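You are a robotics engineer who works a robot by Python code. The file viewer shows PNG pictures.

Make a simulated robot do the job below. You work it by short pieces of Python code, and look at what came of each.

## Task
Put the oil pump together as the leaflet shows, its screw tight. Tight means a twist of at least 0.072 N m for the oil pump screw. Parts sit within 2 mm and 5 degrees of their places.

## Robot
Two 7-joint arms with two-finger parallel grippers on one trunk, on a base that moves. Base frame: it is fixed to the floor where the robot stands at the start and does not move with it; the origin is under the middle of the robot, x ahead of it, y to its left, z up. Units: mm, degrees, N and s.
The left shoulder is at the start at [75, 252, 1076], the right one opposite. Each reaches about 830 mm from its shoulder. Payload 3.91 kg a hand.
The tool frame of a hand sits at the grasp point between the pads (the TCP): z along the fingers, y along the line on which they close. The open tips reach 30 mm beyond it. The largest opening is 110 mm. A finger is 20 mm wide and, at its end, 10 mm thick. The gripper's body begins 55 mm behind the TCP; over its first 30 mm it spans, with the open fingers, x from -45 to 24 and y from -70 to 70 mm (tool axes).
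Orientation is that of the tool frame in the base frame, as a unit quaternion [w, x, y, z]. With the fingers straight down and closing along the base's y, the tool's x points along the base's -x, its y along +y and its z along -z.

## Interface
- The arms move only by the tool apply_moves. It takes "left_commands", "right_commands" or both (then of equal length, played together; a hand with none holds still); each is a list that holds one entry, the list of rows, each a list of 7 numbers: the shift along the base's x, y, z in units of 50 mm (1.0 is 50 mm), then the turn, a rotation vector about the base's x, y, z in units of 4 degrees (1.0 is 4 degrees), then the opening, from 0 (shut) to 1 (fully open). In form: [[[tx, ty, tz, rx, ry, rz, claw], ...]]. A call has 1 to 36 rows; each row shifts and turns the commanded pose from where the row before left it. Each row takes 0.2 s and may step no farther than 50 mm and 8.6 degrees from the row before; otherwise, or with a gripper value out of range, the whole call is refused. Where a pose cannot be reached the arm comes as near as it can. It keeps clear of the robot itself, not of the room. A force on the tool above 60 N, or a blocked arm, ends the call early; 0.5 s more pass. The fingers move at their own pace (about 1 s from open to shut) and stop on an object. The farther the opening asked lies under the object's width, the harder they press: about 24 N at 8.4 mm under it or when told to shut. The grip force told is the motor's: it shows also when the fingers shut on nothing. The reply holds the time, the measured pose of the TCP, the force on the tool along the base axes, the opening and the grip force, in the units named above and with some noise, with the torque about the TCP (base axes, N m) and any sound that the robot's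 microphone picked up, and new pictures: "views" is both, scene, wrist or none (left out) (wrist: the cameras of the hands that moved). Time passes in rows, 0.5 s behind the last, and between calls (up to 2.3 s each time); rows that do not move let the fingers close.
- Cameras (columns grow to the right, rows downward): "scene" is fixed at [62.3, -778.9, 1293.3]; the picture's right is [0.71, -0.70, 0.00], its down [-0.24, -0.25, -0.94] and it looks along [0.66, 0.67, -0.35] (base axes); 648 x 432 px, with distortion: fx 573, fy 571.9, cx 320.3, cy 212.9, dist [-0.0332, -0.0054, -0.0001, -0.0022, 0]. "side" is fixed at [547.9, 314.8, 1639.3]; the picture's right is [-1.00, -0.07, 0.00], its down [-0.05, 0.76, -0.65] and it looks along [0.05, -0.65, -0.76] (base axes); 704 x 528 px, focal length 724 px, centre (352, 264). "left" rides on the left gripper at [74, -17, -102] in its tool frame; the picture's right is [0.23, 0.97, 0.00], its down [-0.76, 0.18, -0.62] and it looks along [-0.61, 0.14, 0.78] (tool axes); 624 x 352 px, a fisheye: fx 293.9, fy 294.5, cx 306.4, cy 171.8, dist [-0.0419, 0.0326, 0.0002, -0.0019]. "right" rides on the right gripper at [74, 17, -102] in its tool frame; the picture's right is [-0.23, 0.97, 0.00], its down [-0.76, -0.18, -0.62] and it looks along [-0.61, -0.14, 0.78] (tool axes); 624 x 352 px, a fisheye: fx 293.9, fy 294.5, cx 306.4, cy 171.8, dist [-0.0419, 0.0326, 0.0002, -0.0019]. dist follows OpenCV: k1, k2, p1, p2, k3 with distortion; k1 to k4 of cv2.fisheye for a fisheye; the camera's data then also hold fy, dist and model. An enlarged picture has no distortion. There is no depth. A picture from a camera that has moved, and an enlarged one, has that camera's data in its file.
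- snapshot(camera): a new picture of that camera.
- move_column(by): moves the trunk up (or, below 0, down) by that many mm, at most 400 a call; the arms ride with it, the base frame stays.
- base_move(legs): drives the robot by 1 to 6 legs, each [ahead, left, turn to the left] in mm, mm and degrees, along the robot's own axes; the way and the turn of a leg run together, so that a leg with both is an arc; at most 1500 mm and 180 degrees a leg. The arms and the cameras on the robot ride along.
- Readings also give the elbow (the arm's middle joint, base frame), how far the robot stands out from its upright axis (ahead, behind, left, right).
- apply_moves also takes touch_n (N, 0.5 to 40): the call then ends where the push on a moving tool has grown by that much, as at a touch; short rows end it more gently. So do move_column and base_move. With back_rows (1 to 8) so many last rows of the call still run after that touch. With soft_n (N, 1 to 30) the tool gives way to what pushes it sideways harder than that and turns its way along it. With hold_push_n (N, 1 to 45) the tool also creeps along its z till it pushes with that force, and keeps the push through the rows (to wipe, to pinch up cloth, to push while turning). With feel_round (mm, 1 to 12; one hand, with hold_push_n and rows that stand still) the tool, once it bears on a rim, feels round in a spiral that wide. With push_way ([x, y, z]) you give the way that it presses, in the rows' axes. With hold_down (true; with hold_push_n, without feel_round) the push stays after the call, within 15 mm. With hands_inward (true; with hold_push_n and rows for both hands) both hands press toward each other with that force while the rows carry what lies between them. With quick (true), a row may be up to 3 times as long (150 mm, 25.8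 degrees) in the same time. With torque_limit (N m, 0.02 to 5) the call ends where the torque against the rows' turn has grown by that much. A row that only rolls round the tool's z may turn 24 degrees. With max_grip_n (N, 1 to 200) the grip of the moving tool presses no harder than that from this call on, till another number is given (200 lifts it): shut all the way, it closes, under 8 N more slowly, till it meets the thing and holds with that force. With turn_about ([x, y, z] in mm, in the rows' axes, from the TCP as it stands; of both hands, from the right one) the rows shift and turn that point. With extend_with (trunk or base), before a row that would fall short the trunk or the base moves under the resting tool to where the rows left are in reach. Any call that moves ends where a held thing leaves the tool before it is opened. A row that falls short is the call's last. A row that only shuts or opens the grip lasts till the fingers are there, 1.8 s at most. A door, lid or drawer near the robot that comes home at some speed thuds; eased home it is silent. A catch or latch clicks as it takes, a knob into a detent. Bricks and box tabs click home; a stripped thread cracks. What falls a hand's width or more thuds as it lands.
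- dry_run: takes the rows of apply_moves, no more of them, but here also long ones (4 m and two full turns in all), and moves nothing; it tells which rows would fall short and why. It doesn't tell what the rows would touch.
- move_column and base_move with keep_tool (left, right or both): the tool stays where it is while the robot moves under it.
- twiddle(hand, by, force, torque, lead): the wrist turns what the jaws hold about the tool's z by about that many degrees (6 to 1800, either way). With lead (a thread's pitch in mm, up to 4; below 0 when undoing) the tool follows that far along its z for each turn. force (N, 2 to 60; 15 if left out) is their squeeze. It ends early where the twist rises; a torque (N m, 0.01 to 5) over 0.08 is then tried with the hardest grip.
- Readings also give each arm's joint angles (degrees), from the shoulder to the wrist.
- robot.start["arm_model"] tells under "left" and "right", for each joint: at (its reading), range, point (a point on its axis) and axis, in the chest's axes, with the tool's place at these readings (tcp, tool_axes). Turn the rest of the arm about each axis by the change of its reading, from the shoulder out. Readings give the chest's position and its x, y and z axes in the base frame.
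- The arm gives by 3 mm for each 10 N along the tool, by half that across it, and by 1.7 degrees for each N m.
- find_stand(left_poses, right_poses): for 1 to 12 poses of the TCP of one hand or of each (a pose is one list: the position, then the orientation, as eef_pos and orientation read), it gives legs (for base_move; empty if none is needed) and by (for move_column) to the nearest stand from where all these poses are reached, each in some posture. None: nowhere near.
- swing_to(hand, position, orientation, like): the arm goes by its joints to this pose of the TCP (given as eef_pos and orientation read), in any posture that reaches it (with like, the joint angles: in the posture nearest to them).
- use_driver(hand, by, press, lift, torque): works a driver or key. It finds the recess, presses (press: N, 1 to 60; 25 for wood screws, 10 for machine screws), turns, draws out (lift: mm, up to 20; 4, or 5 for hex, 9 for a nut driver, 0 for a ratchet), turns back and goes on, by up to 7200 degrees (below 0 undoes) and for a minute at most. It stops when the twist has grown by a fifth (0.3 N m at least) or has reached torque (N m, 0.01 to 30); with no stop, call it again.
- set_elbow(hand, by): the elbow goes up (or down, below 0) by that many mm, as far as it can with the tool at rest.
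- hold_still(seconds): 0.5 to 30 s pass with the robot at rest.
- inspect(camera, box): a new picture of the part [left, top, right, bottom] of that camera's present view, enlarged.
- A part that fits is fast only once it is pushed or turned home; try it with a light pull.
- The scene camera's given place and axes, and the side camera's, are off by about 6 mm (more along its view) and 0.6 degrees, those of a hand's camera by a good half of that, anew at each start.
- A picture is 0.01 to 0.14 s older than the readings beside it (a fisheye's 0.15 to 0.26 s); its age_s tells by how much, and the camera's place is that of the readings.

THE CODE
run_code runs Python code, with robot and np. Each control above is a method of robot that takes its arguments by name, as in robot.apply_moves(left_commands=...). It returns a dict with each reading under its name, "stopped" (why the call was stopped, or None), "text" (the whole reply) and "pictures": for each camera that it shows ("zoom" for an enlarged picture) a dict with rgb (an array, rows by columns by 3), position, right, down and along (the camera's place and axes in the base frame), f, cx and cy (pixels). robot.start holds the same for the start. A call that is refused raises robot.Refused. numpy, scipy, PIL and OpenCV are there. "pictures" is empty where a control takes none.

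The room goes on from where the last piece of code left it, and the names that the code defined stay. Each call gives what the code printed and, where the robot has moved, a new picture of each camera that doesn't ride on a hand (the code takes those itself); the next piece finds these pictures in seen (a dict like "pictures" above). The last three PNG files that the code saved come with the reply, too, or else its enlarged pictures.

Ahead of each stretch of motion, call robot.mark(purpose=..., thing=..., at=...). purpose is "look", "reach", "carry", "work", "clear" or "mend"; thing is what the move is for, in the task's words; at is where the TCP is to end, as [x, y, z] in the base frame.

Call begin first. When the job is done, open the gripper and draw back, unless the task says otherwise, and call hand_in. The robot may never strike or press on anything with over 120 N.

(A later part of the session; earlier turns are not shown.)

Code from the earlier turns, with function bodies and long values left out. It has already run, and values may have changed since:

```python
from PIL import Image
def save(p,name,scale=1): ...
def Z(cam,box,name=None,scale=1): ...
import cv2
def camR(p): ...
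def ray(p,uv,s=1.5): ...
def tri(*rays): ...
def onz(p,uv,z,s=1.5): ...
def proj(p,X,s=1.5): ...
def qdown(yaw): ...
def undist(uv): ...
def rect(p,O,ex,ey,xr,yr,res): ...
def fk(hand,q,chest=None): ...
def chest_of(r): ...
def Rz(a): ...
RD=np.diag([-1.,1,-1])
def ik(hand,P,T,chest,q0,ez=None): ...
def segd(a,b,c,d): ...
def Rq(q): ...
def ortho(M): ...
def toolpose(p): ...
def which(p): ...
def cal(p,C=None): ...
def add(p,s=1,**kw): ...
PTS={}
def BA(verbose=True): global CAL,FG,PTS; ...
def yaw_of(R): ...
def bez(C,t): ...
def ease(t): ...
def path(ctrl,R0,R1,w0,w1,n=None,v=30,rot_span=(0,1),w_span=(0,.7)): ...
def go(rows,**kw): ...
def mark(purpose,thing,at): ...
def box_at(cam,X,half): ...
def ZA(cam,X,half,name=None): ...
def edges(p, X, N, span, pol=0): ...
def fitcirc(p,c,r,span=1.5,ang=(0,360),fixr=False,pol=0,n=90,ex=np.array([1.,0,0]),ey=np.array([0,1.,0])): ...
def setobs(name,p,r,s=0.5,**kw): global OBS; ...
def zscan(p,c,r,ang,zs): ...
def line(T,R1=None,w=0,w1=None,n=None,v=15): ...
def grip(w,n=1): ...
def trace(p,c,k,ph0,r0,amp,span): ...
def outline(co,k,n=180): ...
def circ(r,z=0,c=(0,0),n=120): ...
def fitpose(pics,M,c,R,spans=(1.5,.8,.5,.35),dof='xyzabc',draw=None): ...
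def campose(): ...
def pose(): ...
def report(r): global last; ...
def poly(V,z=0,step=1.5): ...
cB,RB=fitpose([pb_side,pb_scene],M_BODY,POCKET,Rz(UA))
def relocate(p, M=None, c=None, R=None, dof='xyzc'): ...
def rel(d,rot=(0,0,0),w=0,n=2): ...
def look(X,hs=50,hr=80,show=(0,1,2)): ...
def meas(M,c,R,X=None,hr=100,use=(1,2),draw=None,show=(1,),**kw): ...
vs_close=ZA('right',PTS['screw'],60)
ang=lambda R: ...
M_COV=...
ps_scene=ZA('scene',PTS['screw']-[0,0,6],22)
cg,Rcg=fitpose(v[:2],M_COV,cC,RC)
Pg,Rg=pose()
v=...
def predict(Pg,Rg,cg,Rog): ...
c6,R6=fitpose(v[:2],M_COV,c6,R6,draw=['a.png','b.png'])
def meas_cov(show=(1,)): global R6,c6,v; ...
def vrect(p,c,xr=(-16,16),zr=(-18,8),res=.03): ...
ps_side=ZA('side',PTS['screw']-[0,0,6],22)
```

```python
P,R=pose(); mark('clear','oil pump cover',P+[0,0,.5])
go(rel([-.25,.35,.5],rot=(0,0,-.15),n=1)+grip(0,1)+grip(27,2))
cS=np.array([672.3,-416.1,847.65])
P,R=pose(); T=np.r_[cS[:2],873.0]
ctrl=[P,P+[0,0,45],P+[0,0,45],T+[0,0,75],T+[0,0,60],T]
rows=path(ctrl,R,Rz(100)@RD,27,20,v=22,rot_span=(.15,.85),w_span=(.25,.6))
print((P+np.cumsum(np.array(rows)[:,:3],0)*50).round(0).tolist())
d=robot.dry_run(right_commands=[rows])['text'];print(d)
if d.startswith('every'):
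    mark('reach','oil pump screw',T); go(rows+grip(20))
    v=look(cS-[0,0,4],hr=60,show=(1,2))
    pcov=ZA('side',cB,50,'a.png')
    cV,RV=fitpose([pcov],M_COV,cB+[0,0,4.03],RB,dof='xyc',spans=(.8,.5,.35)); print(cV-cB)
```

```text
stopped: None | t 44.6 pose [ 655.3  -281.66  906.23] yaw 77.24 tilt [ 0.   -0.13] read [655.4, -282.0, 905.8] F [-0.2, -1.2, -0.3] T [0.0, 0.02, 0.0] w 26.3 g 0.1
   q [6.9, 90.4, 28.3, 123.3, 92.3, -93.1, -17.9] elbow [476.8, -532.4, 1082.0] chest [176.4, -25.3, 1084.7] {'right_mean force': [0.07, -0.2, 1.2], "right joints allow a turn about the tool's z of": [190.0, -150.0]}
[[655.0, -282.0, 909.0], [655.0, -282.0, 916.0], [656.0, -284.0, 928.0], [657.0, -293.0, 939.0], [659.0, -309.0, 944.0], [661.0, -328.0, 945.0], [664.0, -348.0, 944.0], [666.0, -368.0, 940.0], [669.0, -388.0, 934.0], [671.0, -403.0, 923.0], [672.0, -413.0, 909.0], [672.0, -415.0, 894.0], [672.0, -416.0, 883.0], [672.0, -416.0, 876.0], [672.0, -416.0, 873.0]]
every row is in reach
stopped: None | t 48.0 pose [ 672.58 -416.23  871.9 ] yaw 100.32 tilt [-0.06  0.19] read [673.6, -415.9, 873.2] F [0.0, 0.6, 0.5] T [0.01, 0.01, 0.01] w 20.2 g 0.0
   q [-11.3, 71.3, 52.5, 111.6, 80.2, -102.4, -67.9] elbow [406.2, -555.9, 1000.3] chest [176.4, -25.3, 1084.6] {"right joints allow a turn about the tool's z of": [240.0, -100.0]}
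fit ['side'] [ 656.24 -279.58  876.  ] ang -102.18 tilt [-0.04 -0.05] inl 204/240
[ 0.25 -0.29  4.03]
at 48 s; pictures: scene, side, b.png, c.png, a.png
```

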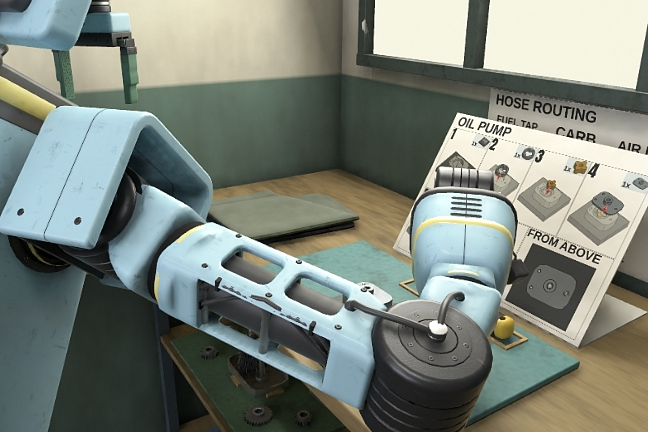

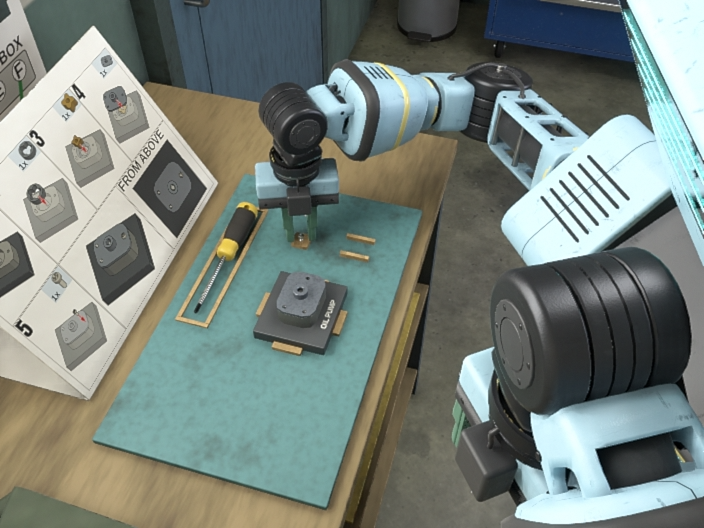

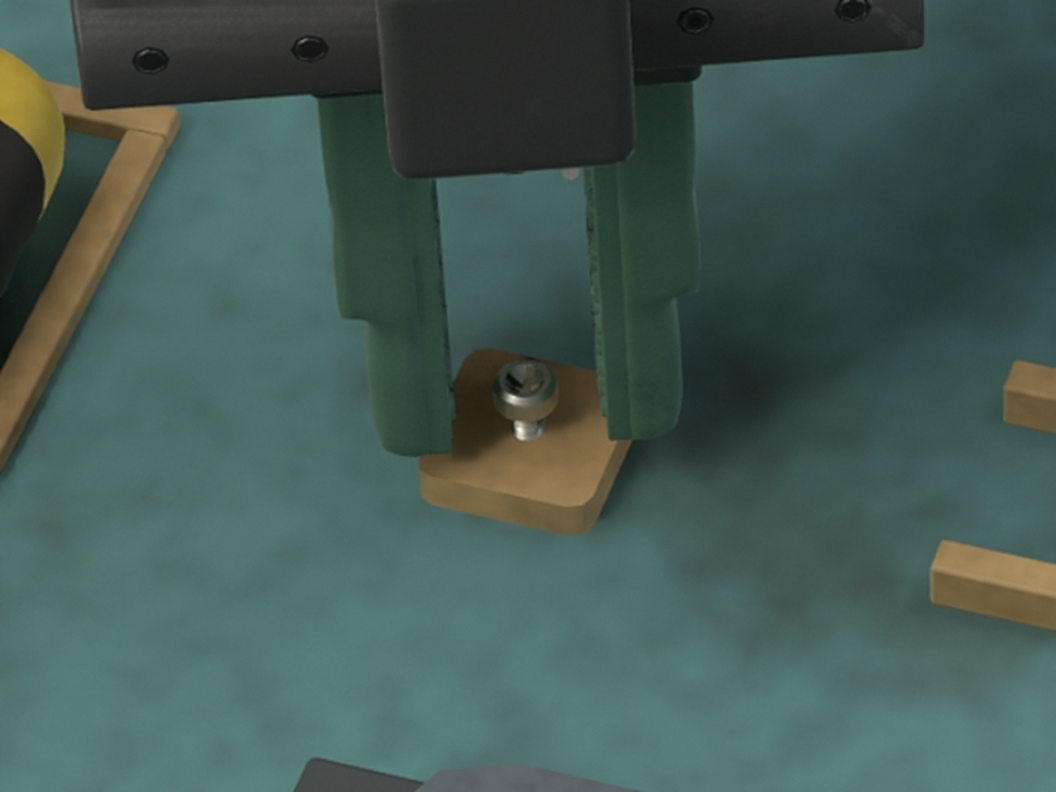

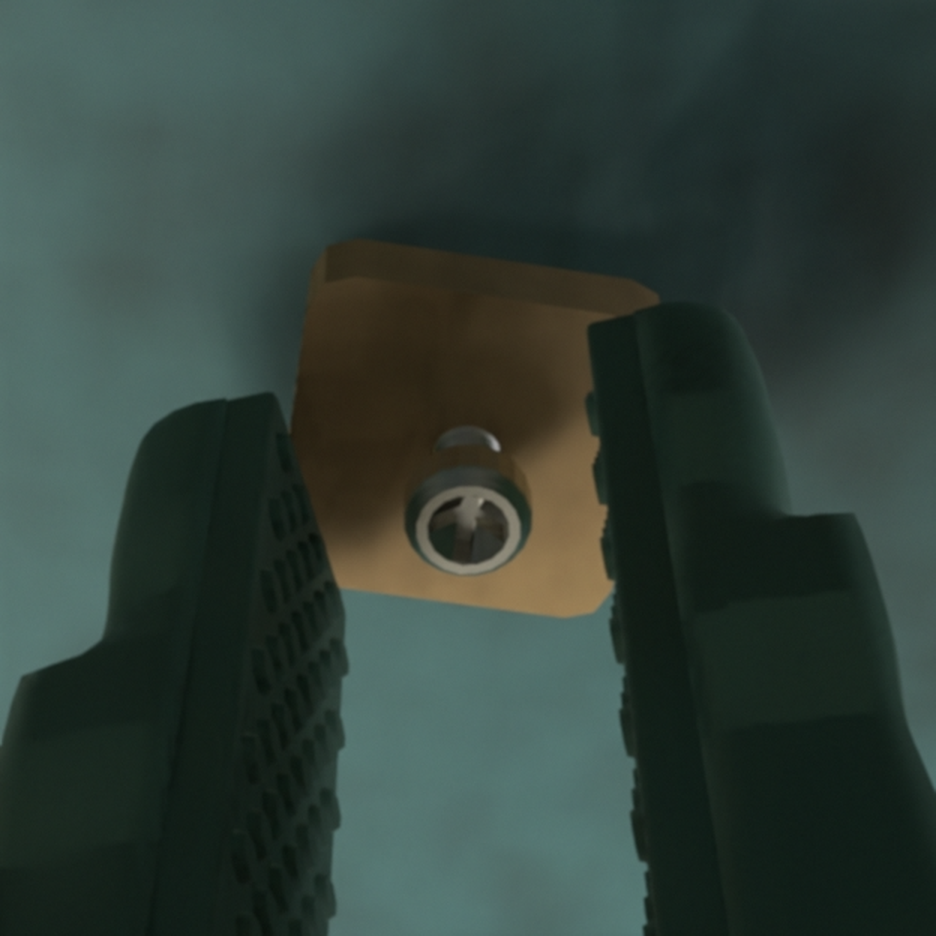

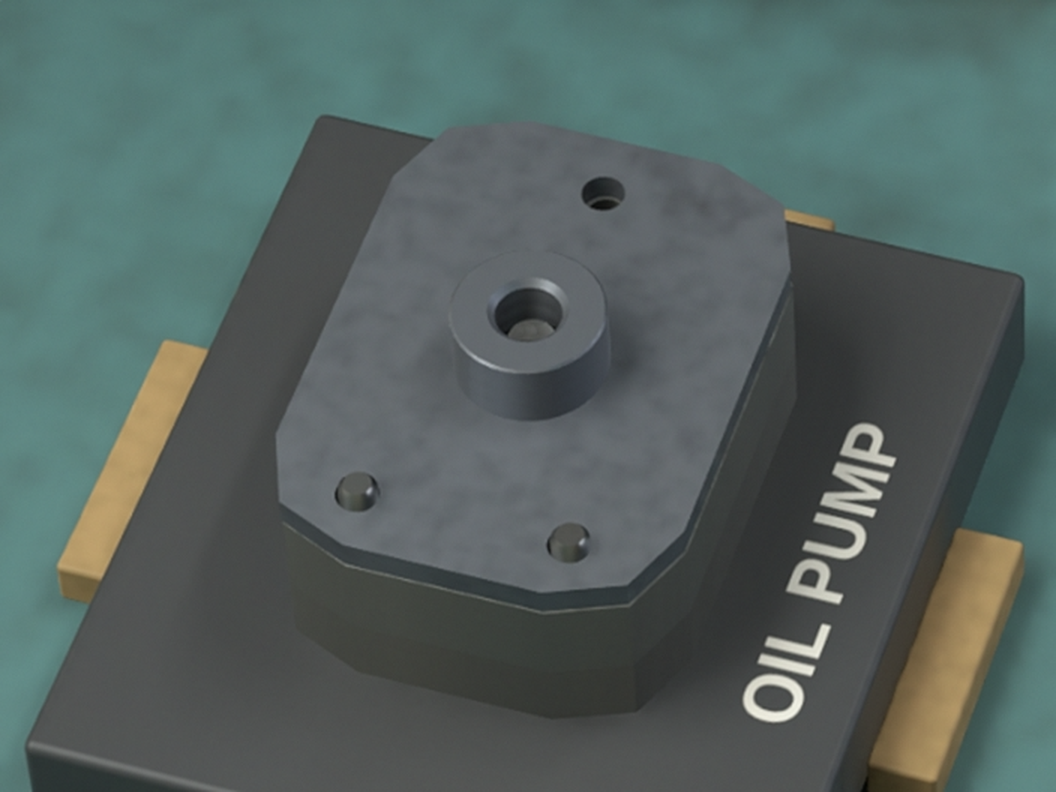

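```python
def tool_pic(p):
    # the hand picture expressed in the tool frame (already calibrated)
    Pt,Rt=toolpose(p); q=cal(p); o=dict(q); o['position']=Rt.T@(q['position']-Pt); o['right'],o['down'],o['along']=(Rt.T@camR(q)).T; return o
q=tool_pic(v[2])
for z in (24,25,26): print('head',onz(q,(468,530),z))
print('corners',onz(q,(273,391),30),onz(q,(587,323),30),onz(q,(345,606),30))
P,R=pose(); s_=cal(v[1])
print('side corners',onz(s_,(451,454),P[2]-30),onz(s_,(610,440),P[2]-30),P+R@[-9.9,-11.2,30],P+R@[-9.9,11.2,30], onz(s_,(525,377),847.65))
```

```text
head [-0.86  0.32 24.  ]
head [-1.48  0.19 25.  ]
head [-2.11  0.06 26.  ]
corners [  9.75 -11.26  30.  ] [ 9.89 11.17 30.  ] [ -9.11 -10.98  30.  ]
side corners [ 682.07 -405.82  841.9 ] [ 660.03 -410.21  841.9 ] [ 681.8  -404.39  841.93] [ 659.76 -408.4   841.94] [ 672.52 -416.06  847.65]
at 48 s; pictures: none, as the robot has not moved
```

```python
go(rel([-.1,.55,.35],w=14,n=1)+grip(0,3))
v=look(cS-[0,0,4],hr=60,show=(1,2))
Pg,Rg=pose()
```

```text
stopped: None | t 49.4 pose [ 673.03 -416.09  872.62] yaw 100.28 tilt [-0.07  0.19] read [674.2, -416.3, 873.7] F [0.5, -0.2, 0.8] T [-0.01, -0.02, -0.01] w 7.9 g 24.3
   q [-11.2, 71.5, 52.4, 111.5, 80.4, -102.4, -67.7] elbow [406.6, -554.6, 1003.3] chest [176.4, -25.3, 1084.6] {'right_mean force': [0.24, -0.42, 0.08], "right joints allow a turn about the tool's z of": [240.0, -100.0]}
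at 49 s; pictures: scene, side, b.png, c.png
```

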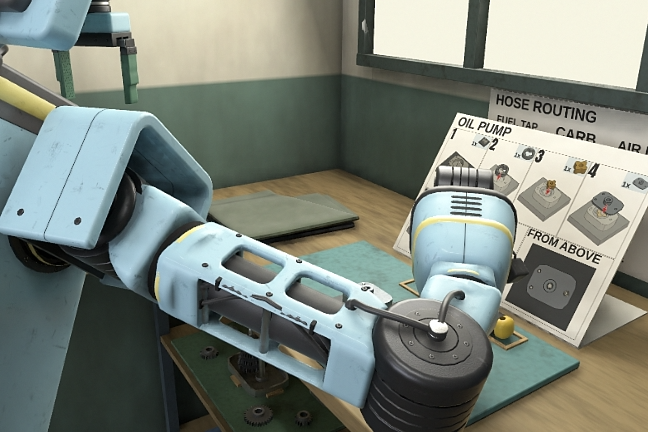

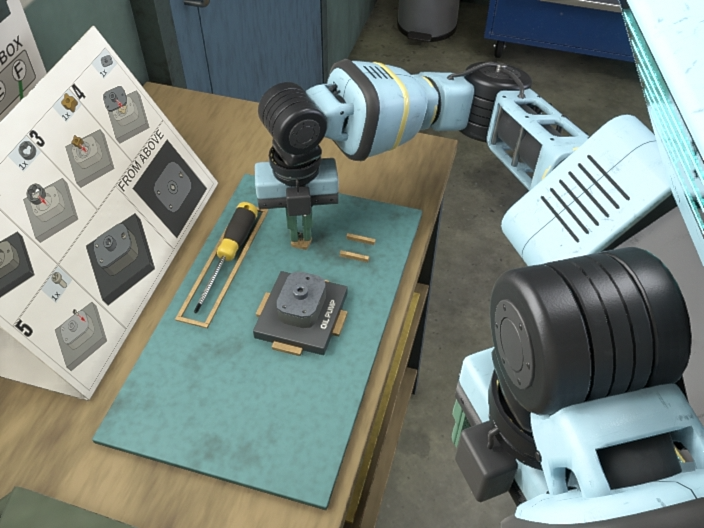

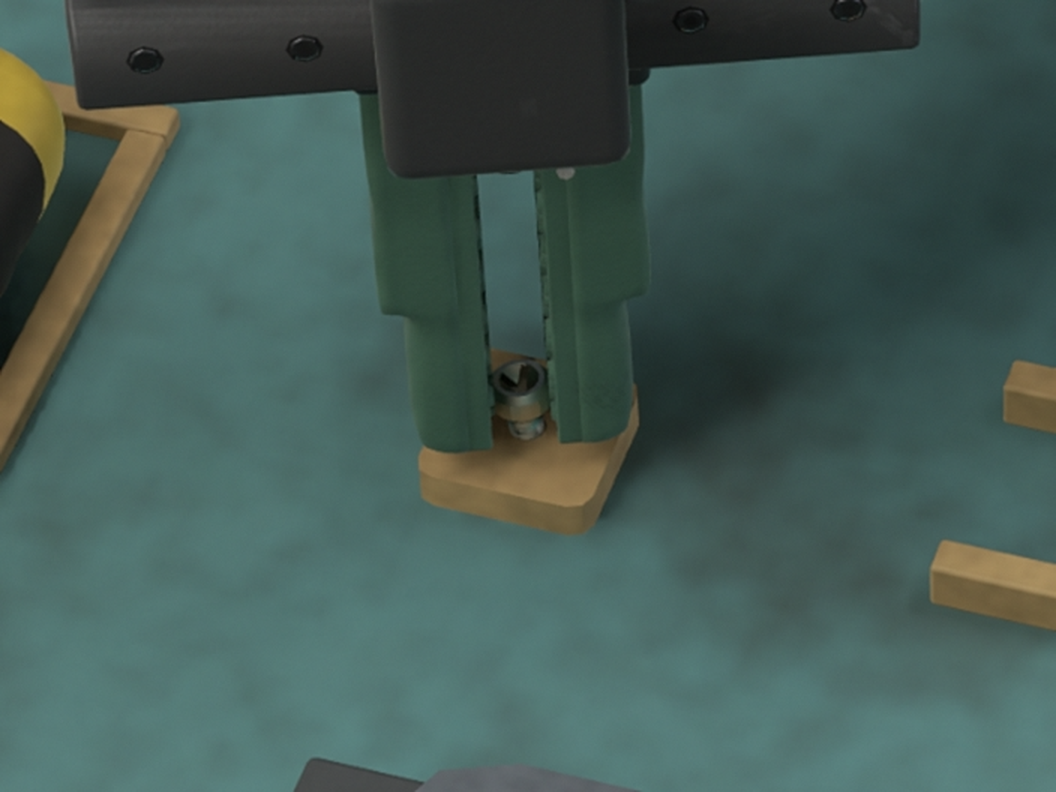

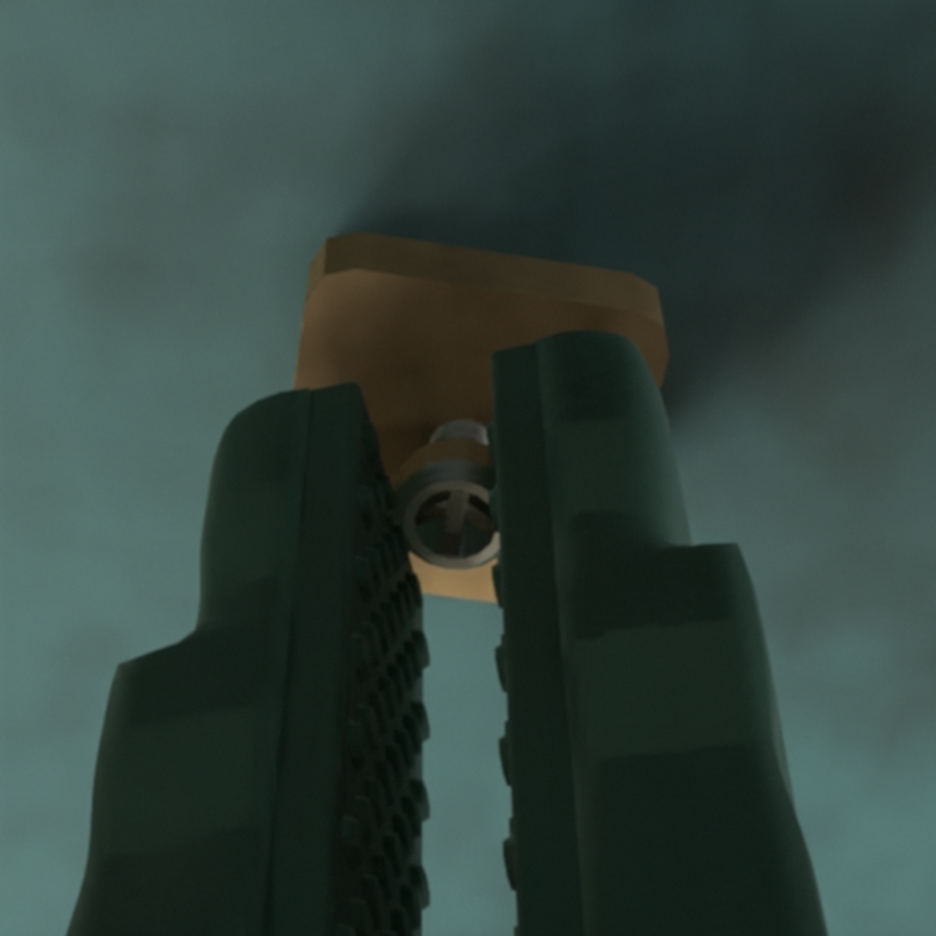

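```python
HC=cV+RV@[31,0,0]; HB=cB+RB@[31,0,0]; print(HC,HB)
q=tool_pic(v[2]); hd=onz(q,(455,524),25.05); print('head in tool',hd)
T=(HC+HB)/2; T[2]=920; T[:2]-=(Rg@[hd[0],hd[1],41])[:2]
ctrl=[Pg,Pg+[0,0,50],Pg+[0,0,80],Pg+[0,0,100],T+[0,0,35],T+[0,0,30],T]
rows=path(ctrl,Rg,Rg,0,0,v=16)
print((Pg+np.cumsum(np.array(rows)[:,:3],0)*50).round(1).tolist())
d=robot.dry_run(right_commands=[rows])['text'];print(d)
if d.startswith('every'):
    mark('carry','oil pump screw',T-[0,0,7]); go(rows+grip(0,2))
    v=list(look(HC+[0,0,6],hr=80))
```

```text
[ 649.7  -309.88  875.97] [ 649.48 -309.59  871.94]
head in tool [-0.2  -0.16 25.05]
[[673.0, -416.1, 874.2], [673.0, -416.1, 878.6], [673.0, -416.1, 885.5], [673.0, -416.0, 894.7], [673.0, -415.8, 905.7], [672.7, -414.8, 918.1], [672.1, -411.7, 931.4], [670.4, -404.1, 943.6], [667.6, -391.7, 951.4], [664.4, -377.3, 954.9], [661.2, -362.6, 955.6], [658.0, -348.5, 954.4], [655.1, -335.4, 951.6], [652.6, -324.0, 947.2], [650.7, -315.3, 940.8], [649.8, -311.1, 932.8], [649.5, -310.2, 926.0], [649.5, -310.1, 921.5], [649.5, -310.1, 920.0]]
every row is in reach
stopped: None | t 53.7 pose [ 649.38 -308.22  921.81] yaw 100.32 tilt [-0.01  0.17] read [650.5, -308.9, 922.1] F [0.5, 1.0, -0.2] T [0.01, -0.01, -0.03] w 7.9 g 23.9
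   q [-8.2, 84.2, 49.7, 123.6, 91.8, -100.6, -44.8] elbow [455.4, -541.5, 1052.4] chest [176.4, -25.3, 1084.6] {'right_mean force': [-0.21, 0.13, -0.63], "right joints allow a turn about the tool's z of": [210.0, -120.0]}
at 54 s; pictures: scene, side, a.png, b.png, c.png
```

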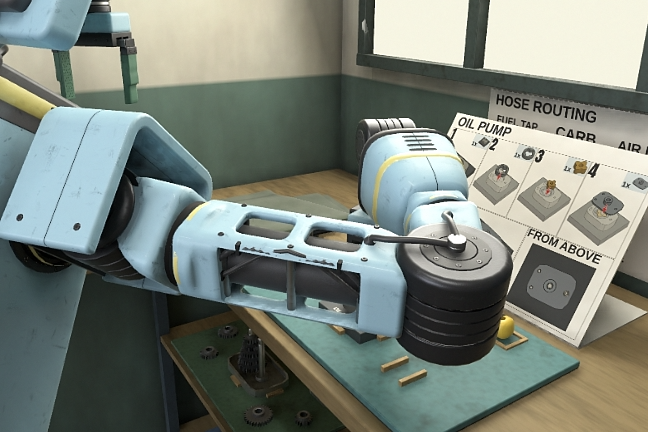

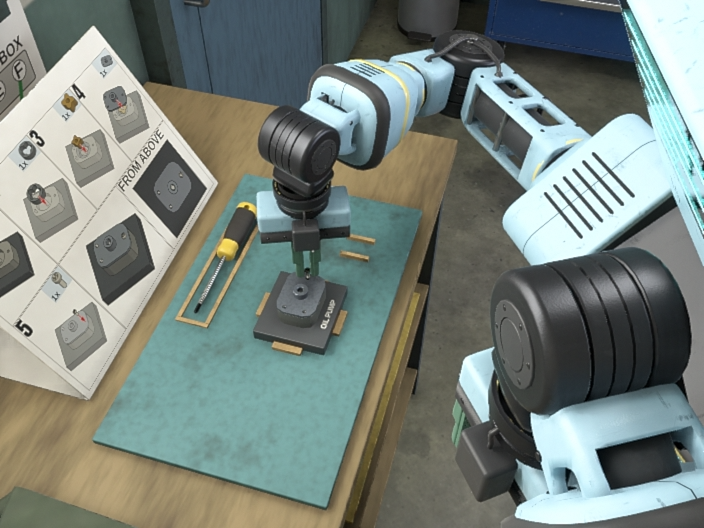

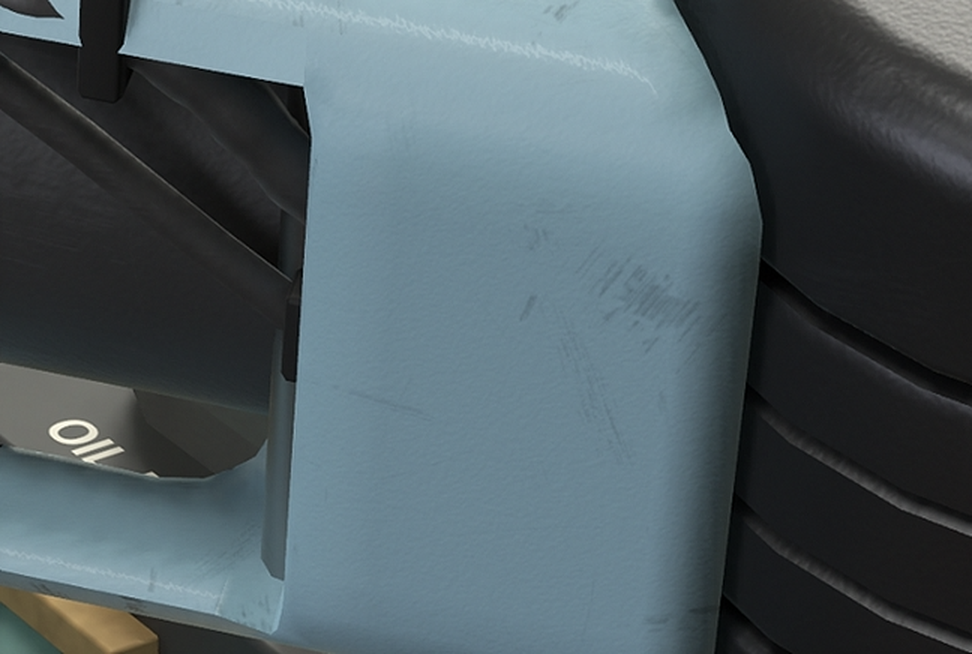

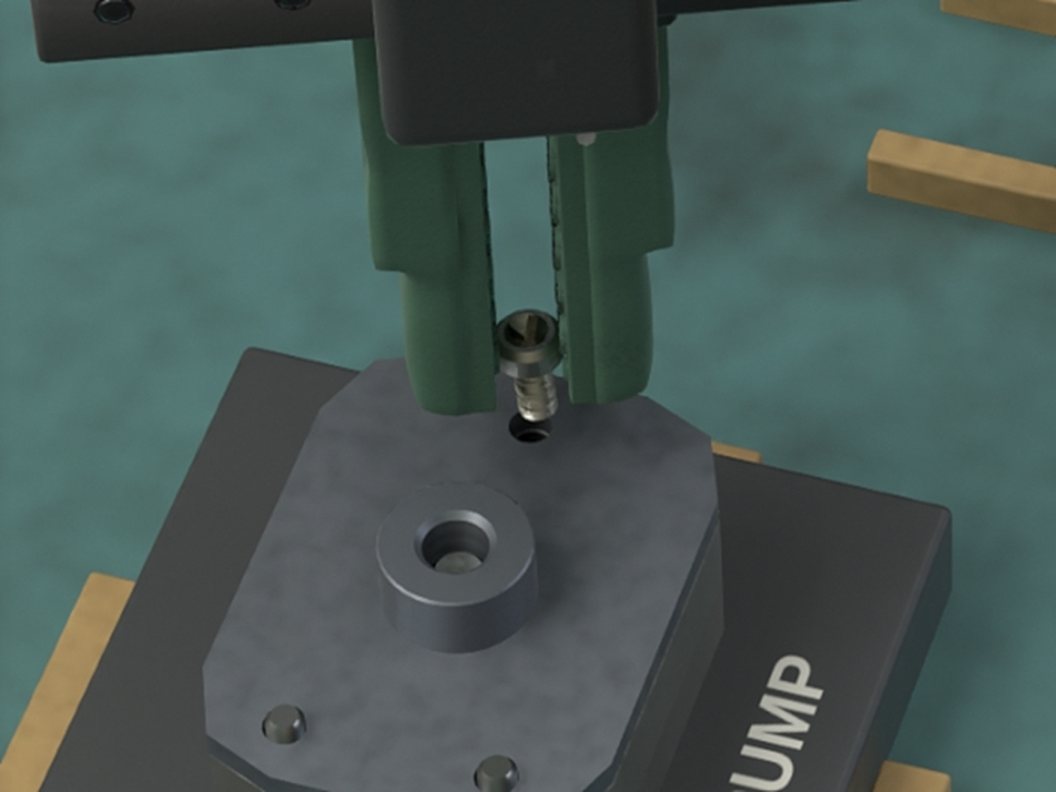

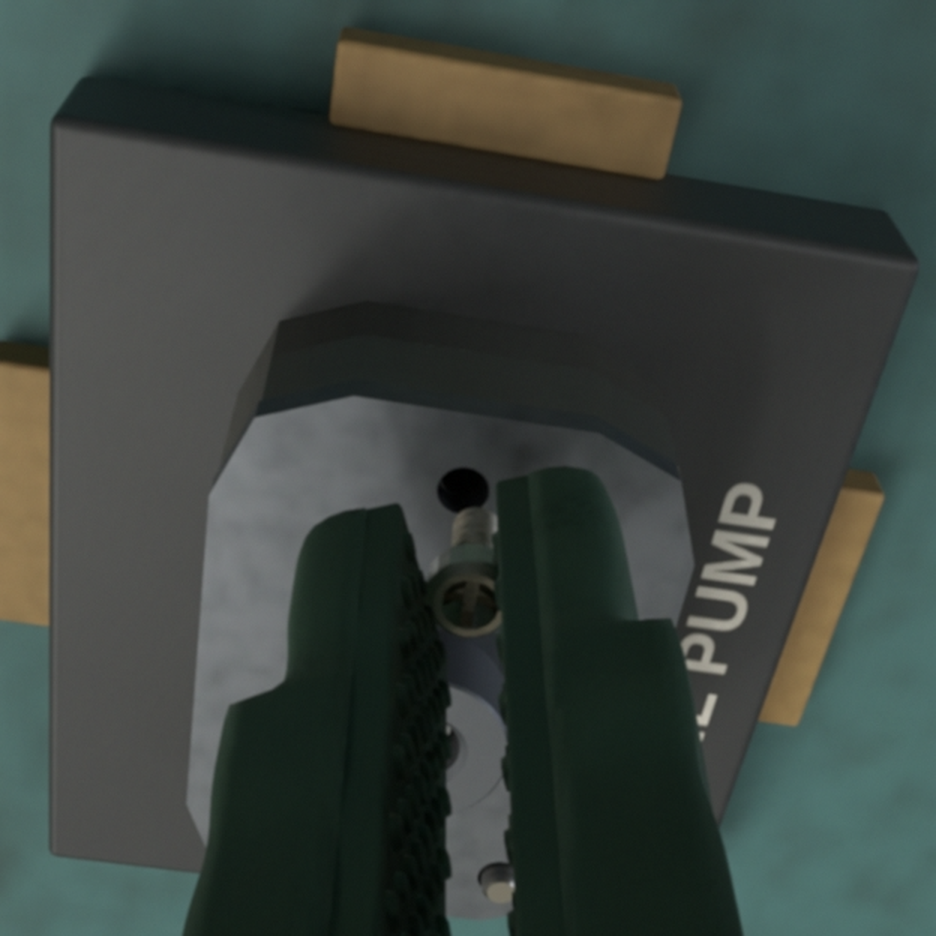

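```python
def reloc_T(p,M,c,R,dof='xyzc'):
    c2,R2=fitpose([p],M,c,R,dof=dof,spans=(2,1.2,.7,.4)); D=R@R2.T
    def app(p):
        q=dict(p); q['position']=D@(np.array(p['position'])-c2)+c; q['right'],q['down'],q['along']=(D@camR(p)).T; return q
    return app
def bright(p,name,g=.6,s=1.5):
    save({'rgb':(255*(p['rgb']/255.)**g).astype(np.uint8)},name,s)
M_COVT=[M_COV[0]]+M_COV[2:]
app=reloc_T(v[2],M_COVT,cV,RV)
zs=ZA('side',HC+[0,0,10],20); zr=app(ZA('right',HC+[0,0,10],30))
bright(zs,'a.png');bright(zr,'b.png')
print(proj(cal(zs),HC),proj(cal(zr),HC))
```

```text
fit ['right'] [ 656.52 -278.5   877.57] ang -102.24 tilt [-0.04 -0.05] inl 110/116
[[535.84 509.55]] [[461.01 409.41]]
at 54 s; pictures: a.png, b.png
```

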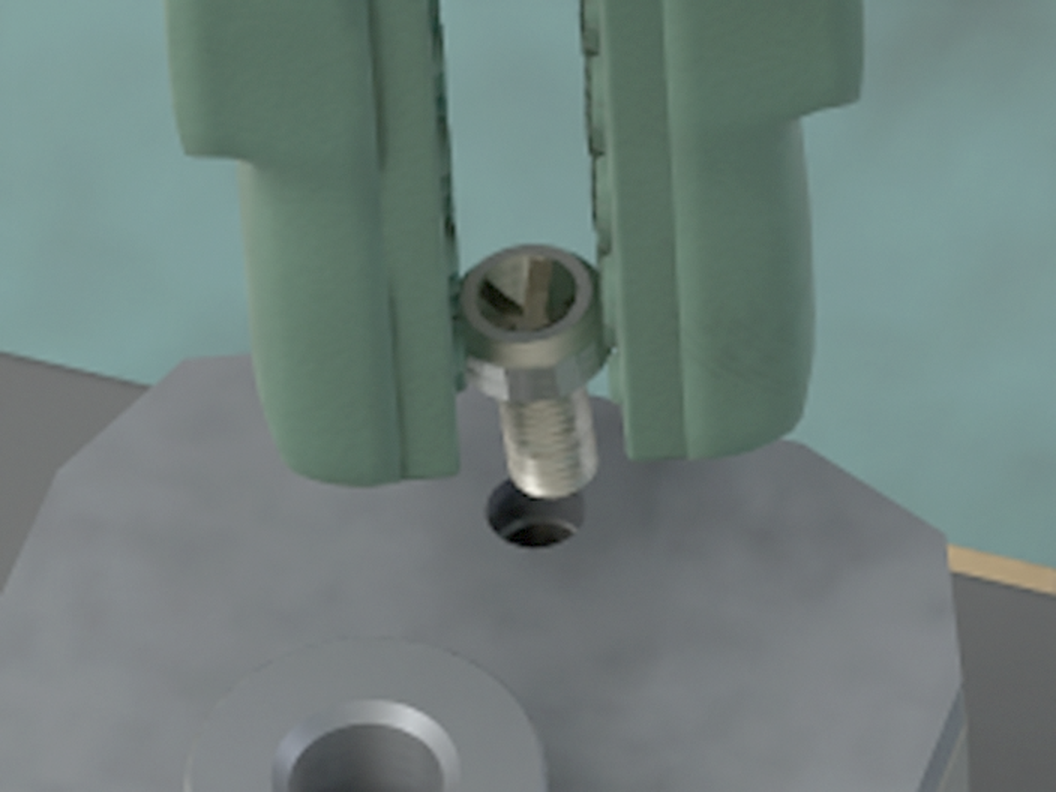

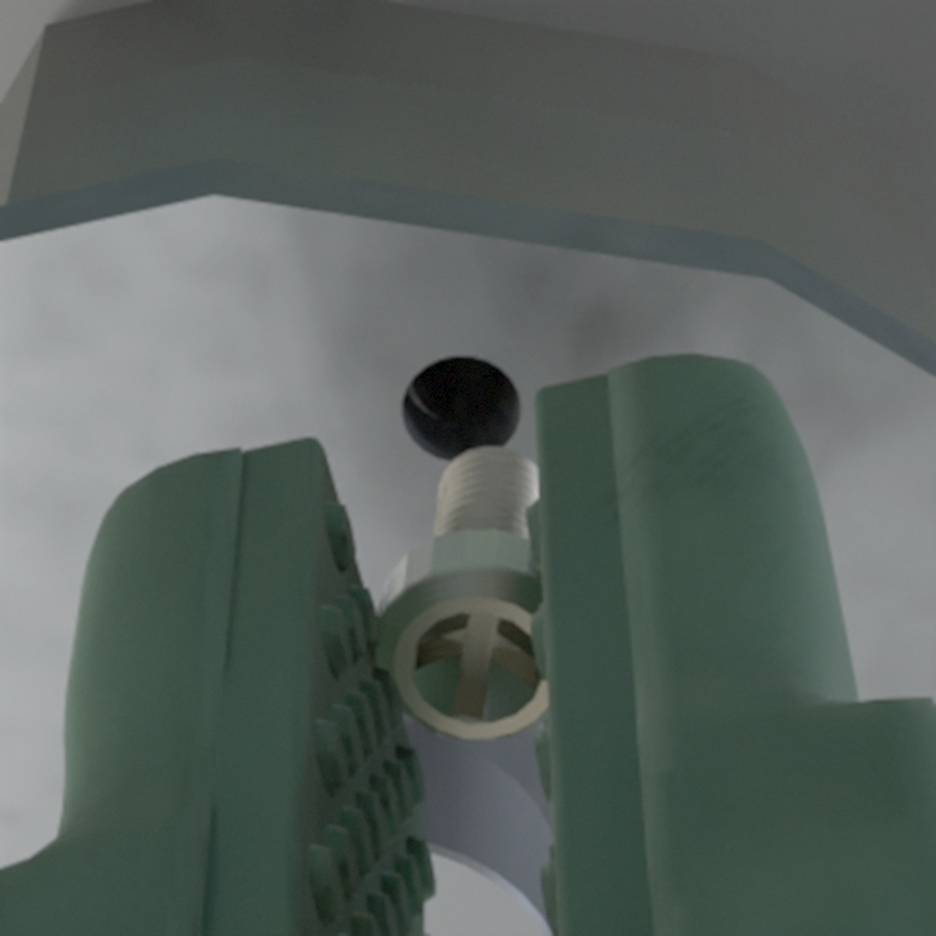

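```python
hd_,e1=tri(ray(cal(zs),(528,292)),ray(cal(zr),(475,669))); tp_,e2=tri(ray(cal(zs),(553,464)),ray(cal(zr),(491,491)))
ax=hd_-tp_; print(hd_,tp_,e1,e2,np.linalg.norm(ax),'lean',np.degrees(ax[:2]/ax[2]),'tip-HC',tp_-HC, 'pose',pose()[0])
```

```text
[ 649.19 -308.49  896.78] [ 648.37 -308.62  881.66] [0.05348402672149313, 0.053484026721340755] [0.014787295749791278, 0.014787295749811217] 15.143824765073814 lean [3.12 0.48] tip-HC [-1.33  1.26  5.69] pose [ 649.38 -308.22  921.81]
at 54 s; pictures: none, as the robot has not moved
```

```python
P,R=pose(); TIP_T=R.T@(tp_-P); HD_T=R.T@(hd_-P)
go(rel([1.15,-.5,-2.7],rot=(.48,-3.12,0),n=3)+grip(0,2),turn_about=[float(x) for x in R@TIP_T])
def screw_look(h=8):
    global zs,zr
    w=ZA('right',HC+[0,0,4],80); app=reloc_T(w,M_COVT,cV,RV)
    zs=ZA('side',HC+[0,0,h],20); zr=app(ZA('right',HC+[0,0,h],30)); bright(zs,'a.png');bright(zr,'b.png')
    P,R=pose(); print('pred head',proj(cal(zs),P+R@HD_T),proj(cal(zr),P+R@HD_T),'tip',proj(cal(zs),P+R@TIP_T),proj(cal(zr),P+R@TIP_T))
zr0=zr
screw_look()
```

```text
stopped: None | t 54.8 pose [ 648.74 -310.39  917.72] yaw 100.26 tilt [3.21 0.58] read [650.0, -311.5, 918.1] F [-0.2, 0.3, -0.5] T [-0.02, 0.02, 0.0] w 7.9 g 24.2
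   q [-8.0, 81.6, 50.1, 125.9, 88.4, -99.8, -44.8] elbow [448.0, -544.0, 1045.3] chest [176.4, -25.3, 1084.6] {'right_mean force': [-0.34, -0.08, -0.01], "right joints allow a turn about the tool's z of": [210.0, -120.0]}
fit ['right'] [ 656.39 -278.9   877.68] ang -102.19 tilt [-0.04 -0.05] inl 82/96
pred head [[517.84 286.83]] [[446.45 602.34]] tip [[528.38 458.73]] [[461.88 424.16]]
at 55 s; pictures: scene, side, a.png, b.png
```

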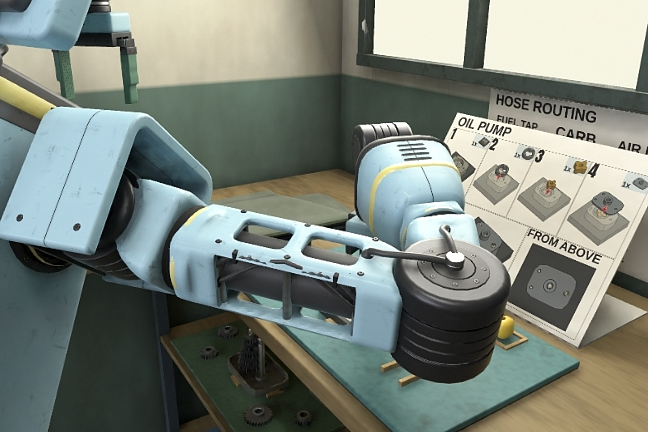

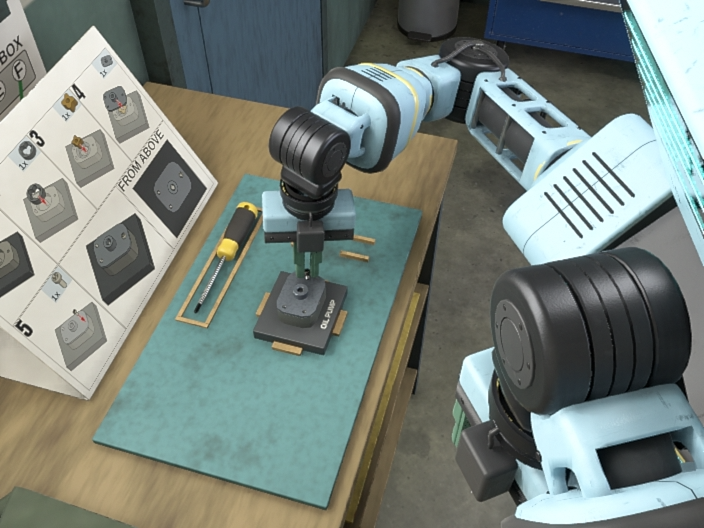

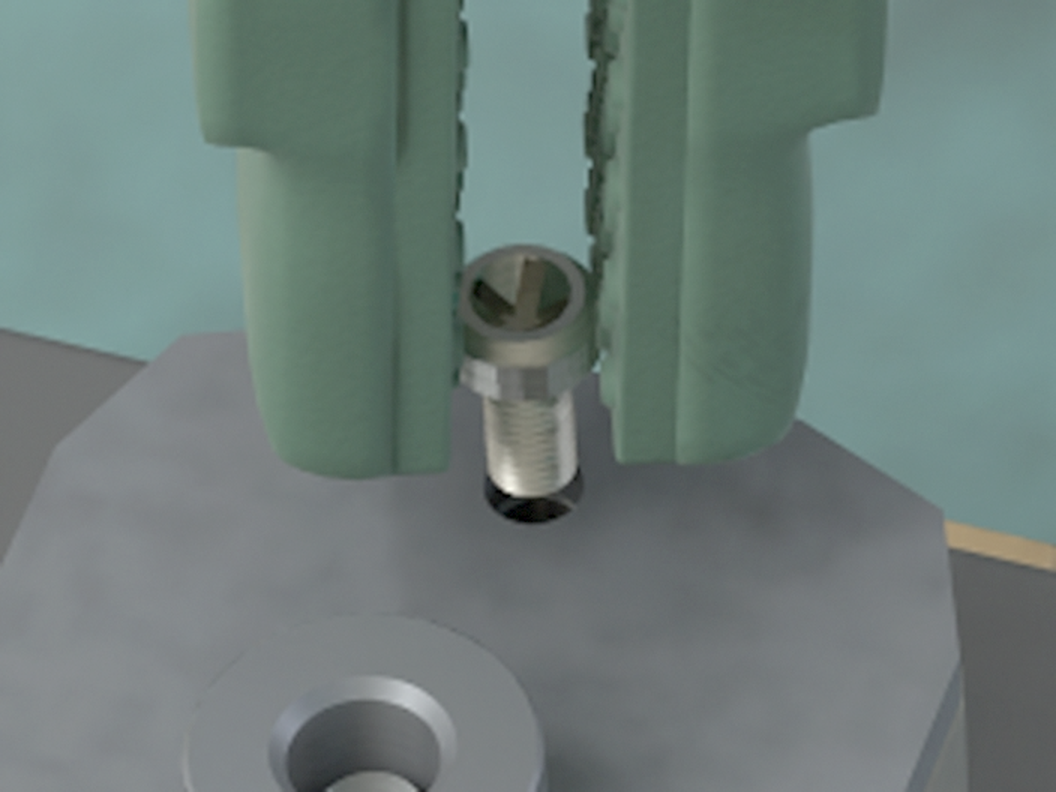

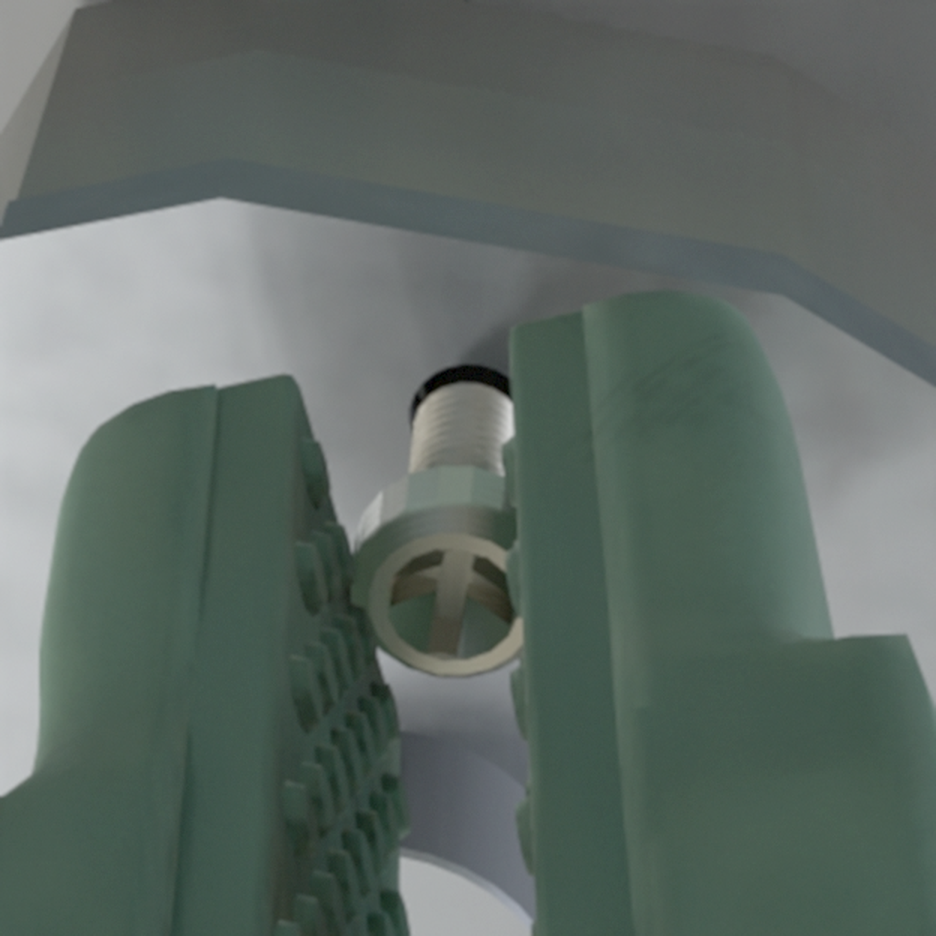

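```python
hd_,e1=tri(ray(cal(zs),(523,292)),ray(cal(zr),(449,605))); tp_,e2=tri(ray(cal(zs),(533,463)),ray(cal(zr),(465,427)))
ax=hd_-tp_; print(hd_,tp_,'lean',np.degrees(ax[:2]/ax[2]),'tip-HC',tp_-HC,'tip-HB',tp_-HB)
dxy=((HC+HB)/2-tp_)[:2]; assert np.linalg.norm(dxy)<.9
go(rel([*dxy,-.5],n=1)+rel([0,0,-7],n=9)+grip(0,2),touch_n=4)
screw_look()
```

```text
[ 649.77 -310.27  892.57] [ 649.79 -310.3   877.47] lean [-0.09  0.14] tip-HC [ 0.09 -0.42  1.5 ] tip-HB [ 0.31 -0.71  5.53]
stopped: None | t 57.4 pose [ 647.33 -309.16  910.51] yaw 100.25 tilt [3.05 0.54] read [648.0, -308.5, 911.5] F [-0.9, -0.3, 0.3] T [-0.01, -0.01, -0.01] w 7.9 g 23.9
   q [-8.5, 81.5, 49.1, 126.1, 87.7, -98.8, -44.7] elbow [446.0, -543.8, 1043.1] chest [176.4, -25.4, 1084.6] {'right_mean force': [-0.35, -0.56, 0.02], "right joints allow a turn about the tool's z of": [210.0, -120.0]}
fit ['right'] [ 655.27 -279.89  877.26] ang -102.40 tilt [-0.04 -0.05] inl 68/83
pred head [[546.97 387.33]] [[517.97 514.26]] tip [[557.91 557.19]] [[531.25 336.65]]
at 57 s; pictures: scene, side, a.png, b.png
```

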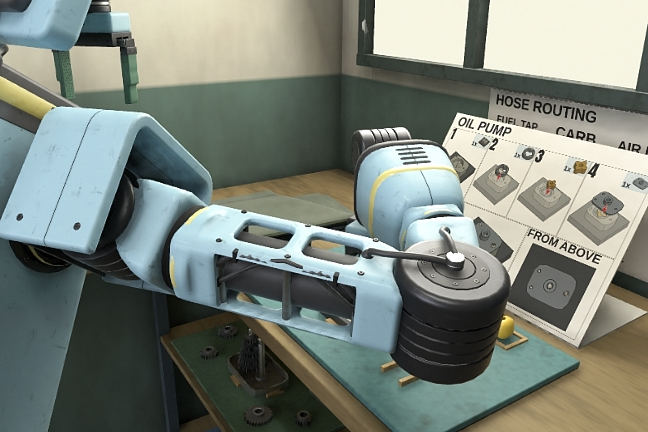

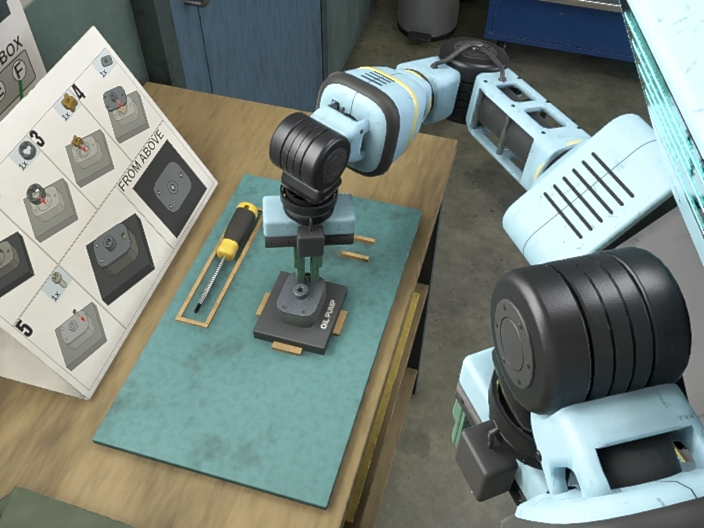

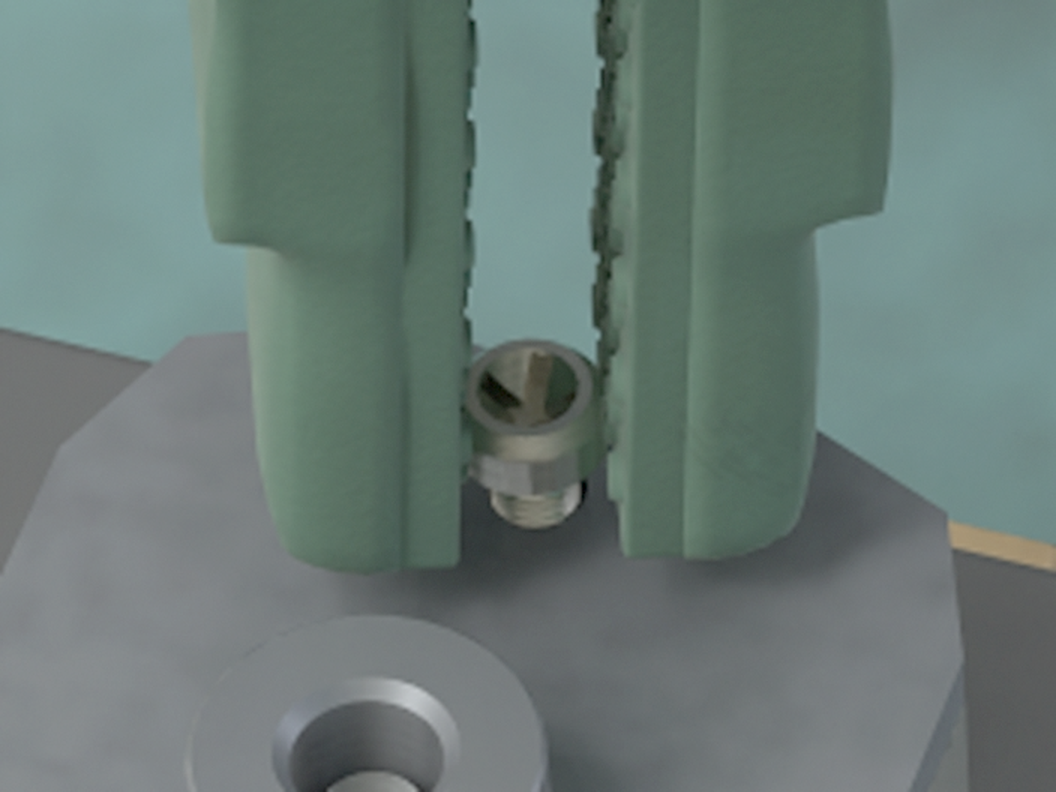

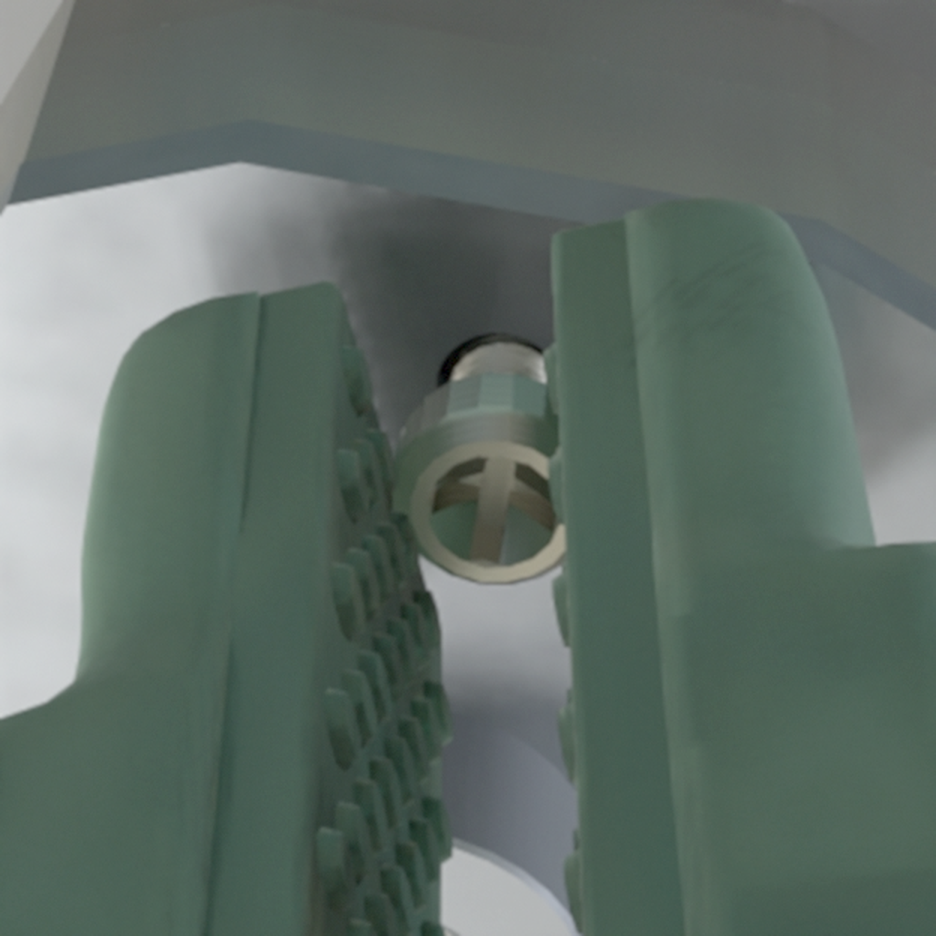

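```python
hd_,e1=tri(ray(cal(zs),(531,387)),ray(cal(zr),(492,512))); print(hd_)
go(rel([-.1,-.1,-3.5],n=6)+grip(0,2),touch_n=3.5)
screw_look()
```

```text
[ 649.5  -309.34  885.38]
stopped: stopped in row 3 (right hand): the force on the tool changed by as much as was asked; the commanded pose now lies on the row's line, as far along as the tool got | t 58.5 pose [ 648.42 -309.72  909.66] yaw 100.27 tilt [3.08 0.55] read [650.0, -309.6, 910.1] F [-0.8, -1.7, 0.0] T [-0.03, 0.01, -0.01] w 7.9 g 23.8
   q [-8.5, 81.4, 49.0, 126.1, 87.5, -98.7, -44.8] elbow [445.9, -549.7, 1042.5] chest [176.3, -25.4, 1084.6] {"right joints allow a turn about the tool's z of": [210.0, -120.0], 'stopped in row 3 (right hand)': "the force on the tool changed by as much as was asked; the commanded pose now lies on the row's line, as far along as the tool got"}
fit ['right'] [ 656.19 -279.91  878.3 ] ang -102.38 tilt [-0.04 -0.05] inl 68/95
pred head [[529.19 388.44]] [[469.98 506.39]] tip [[540.15 558.11]] [[484.85 328.03]]
at 58 s; pictures: scene, side, a.png, b.png
```

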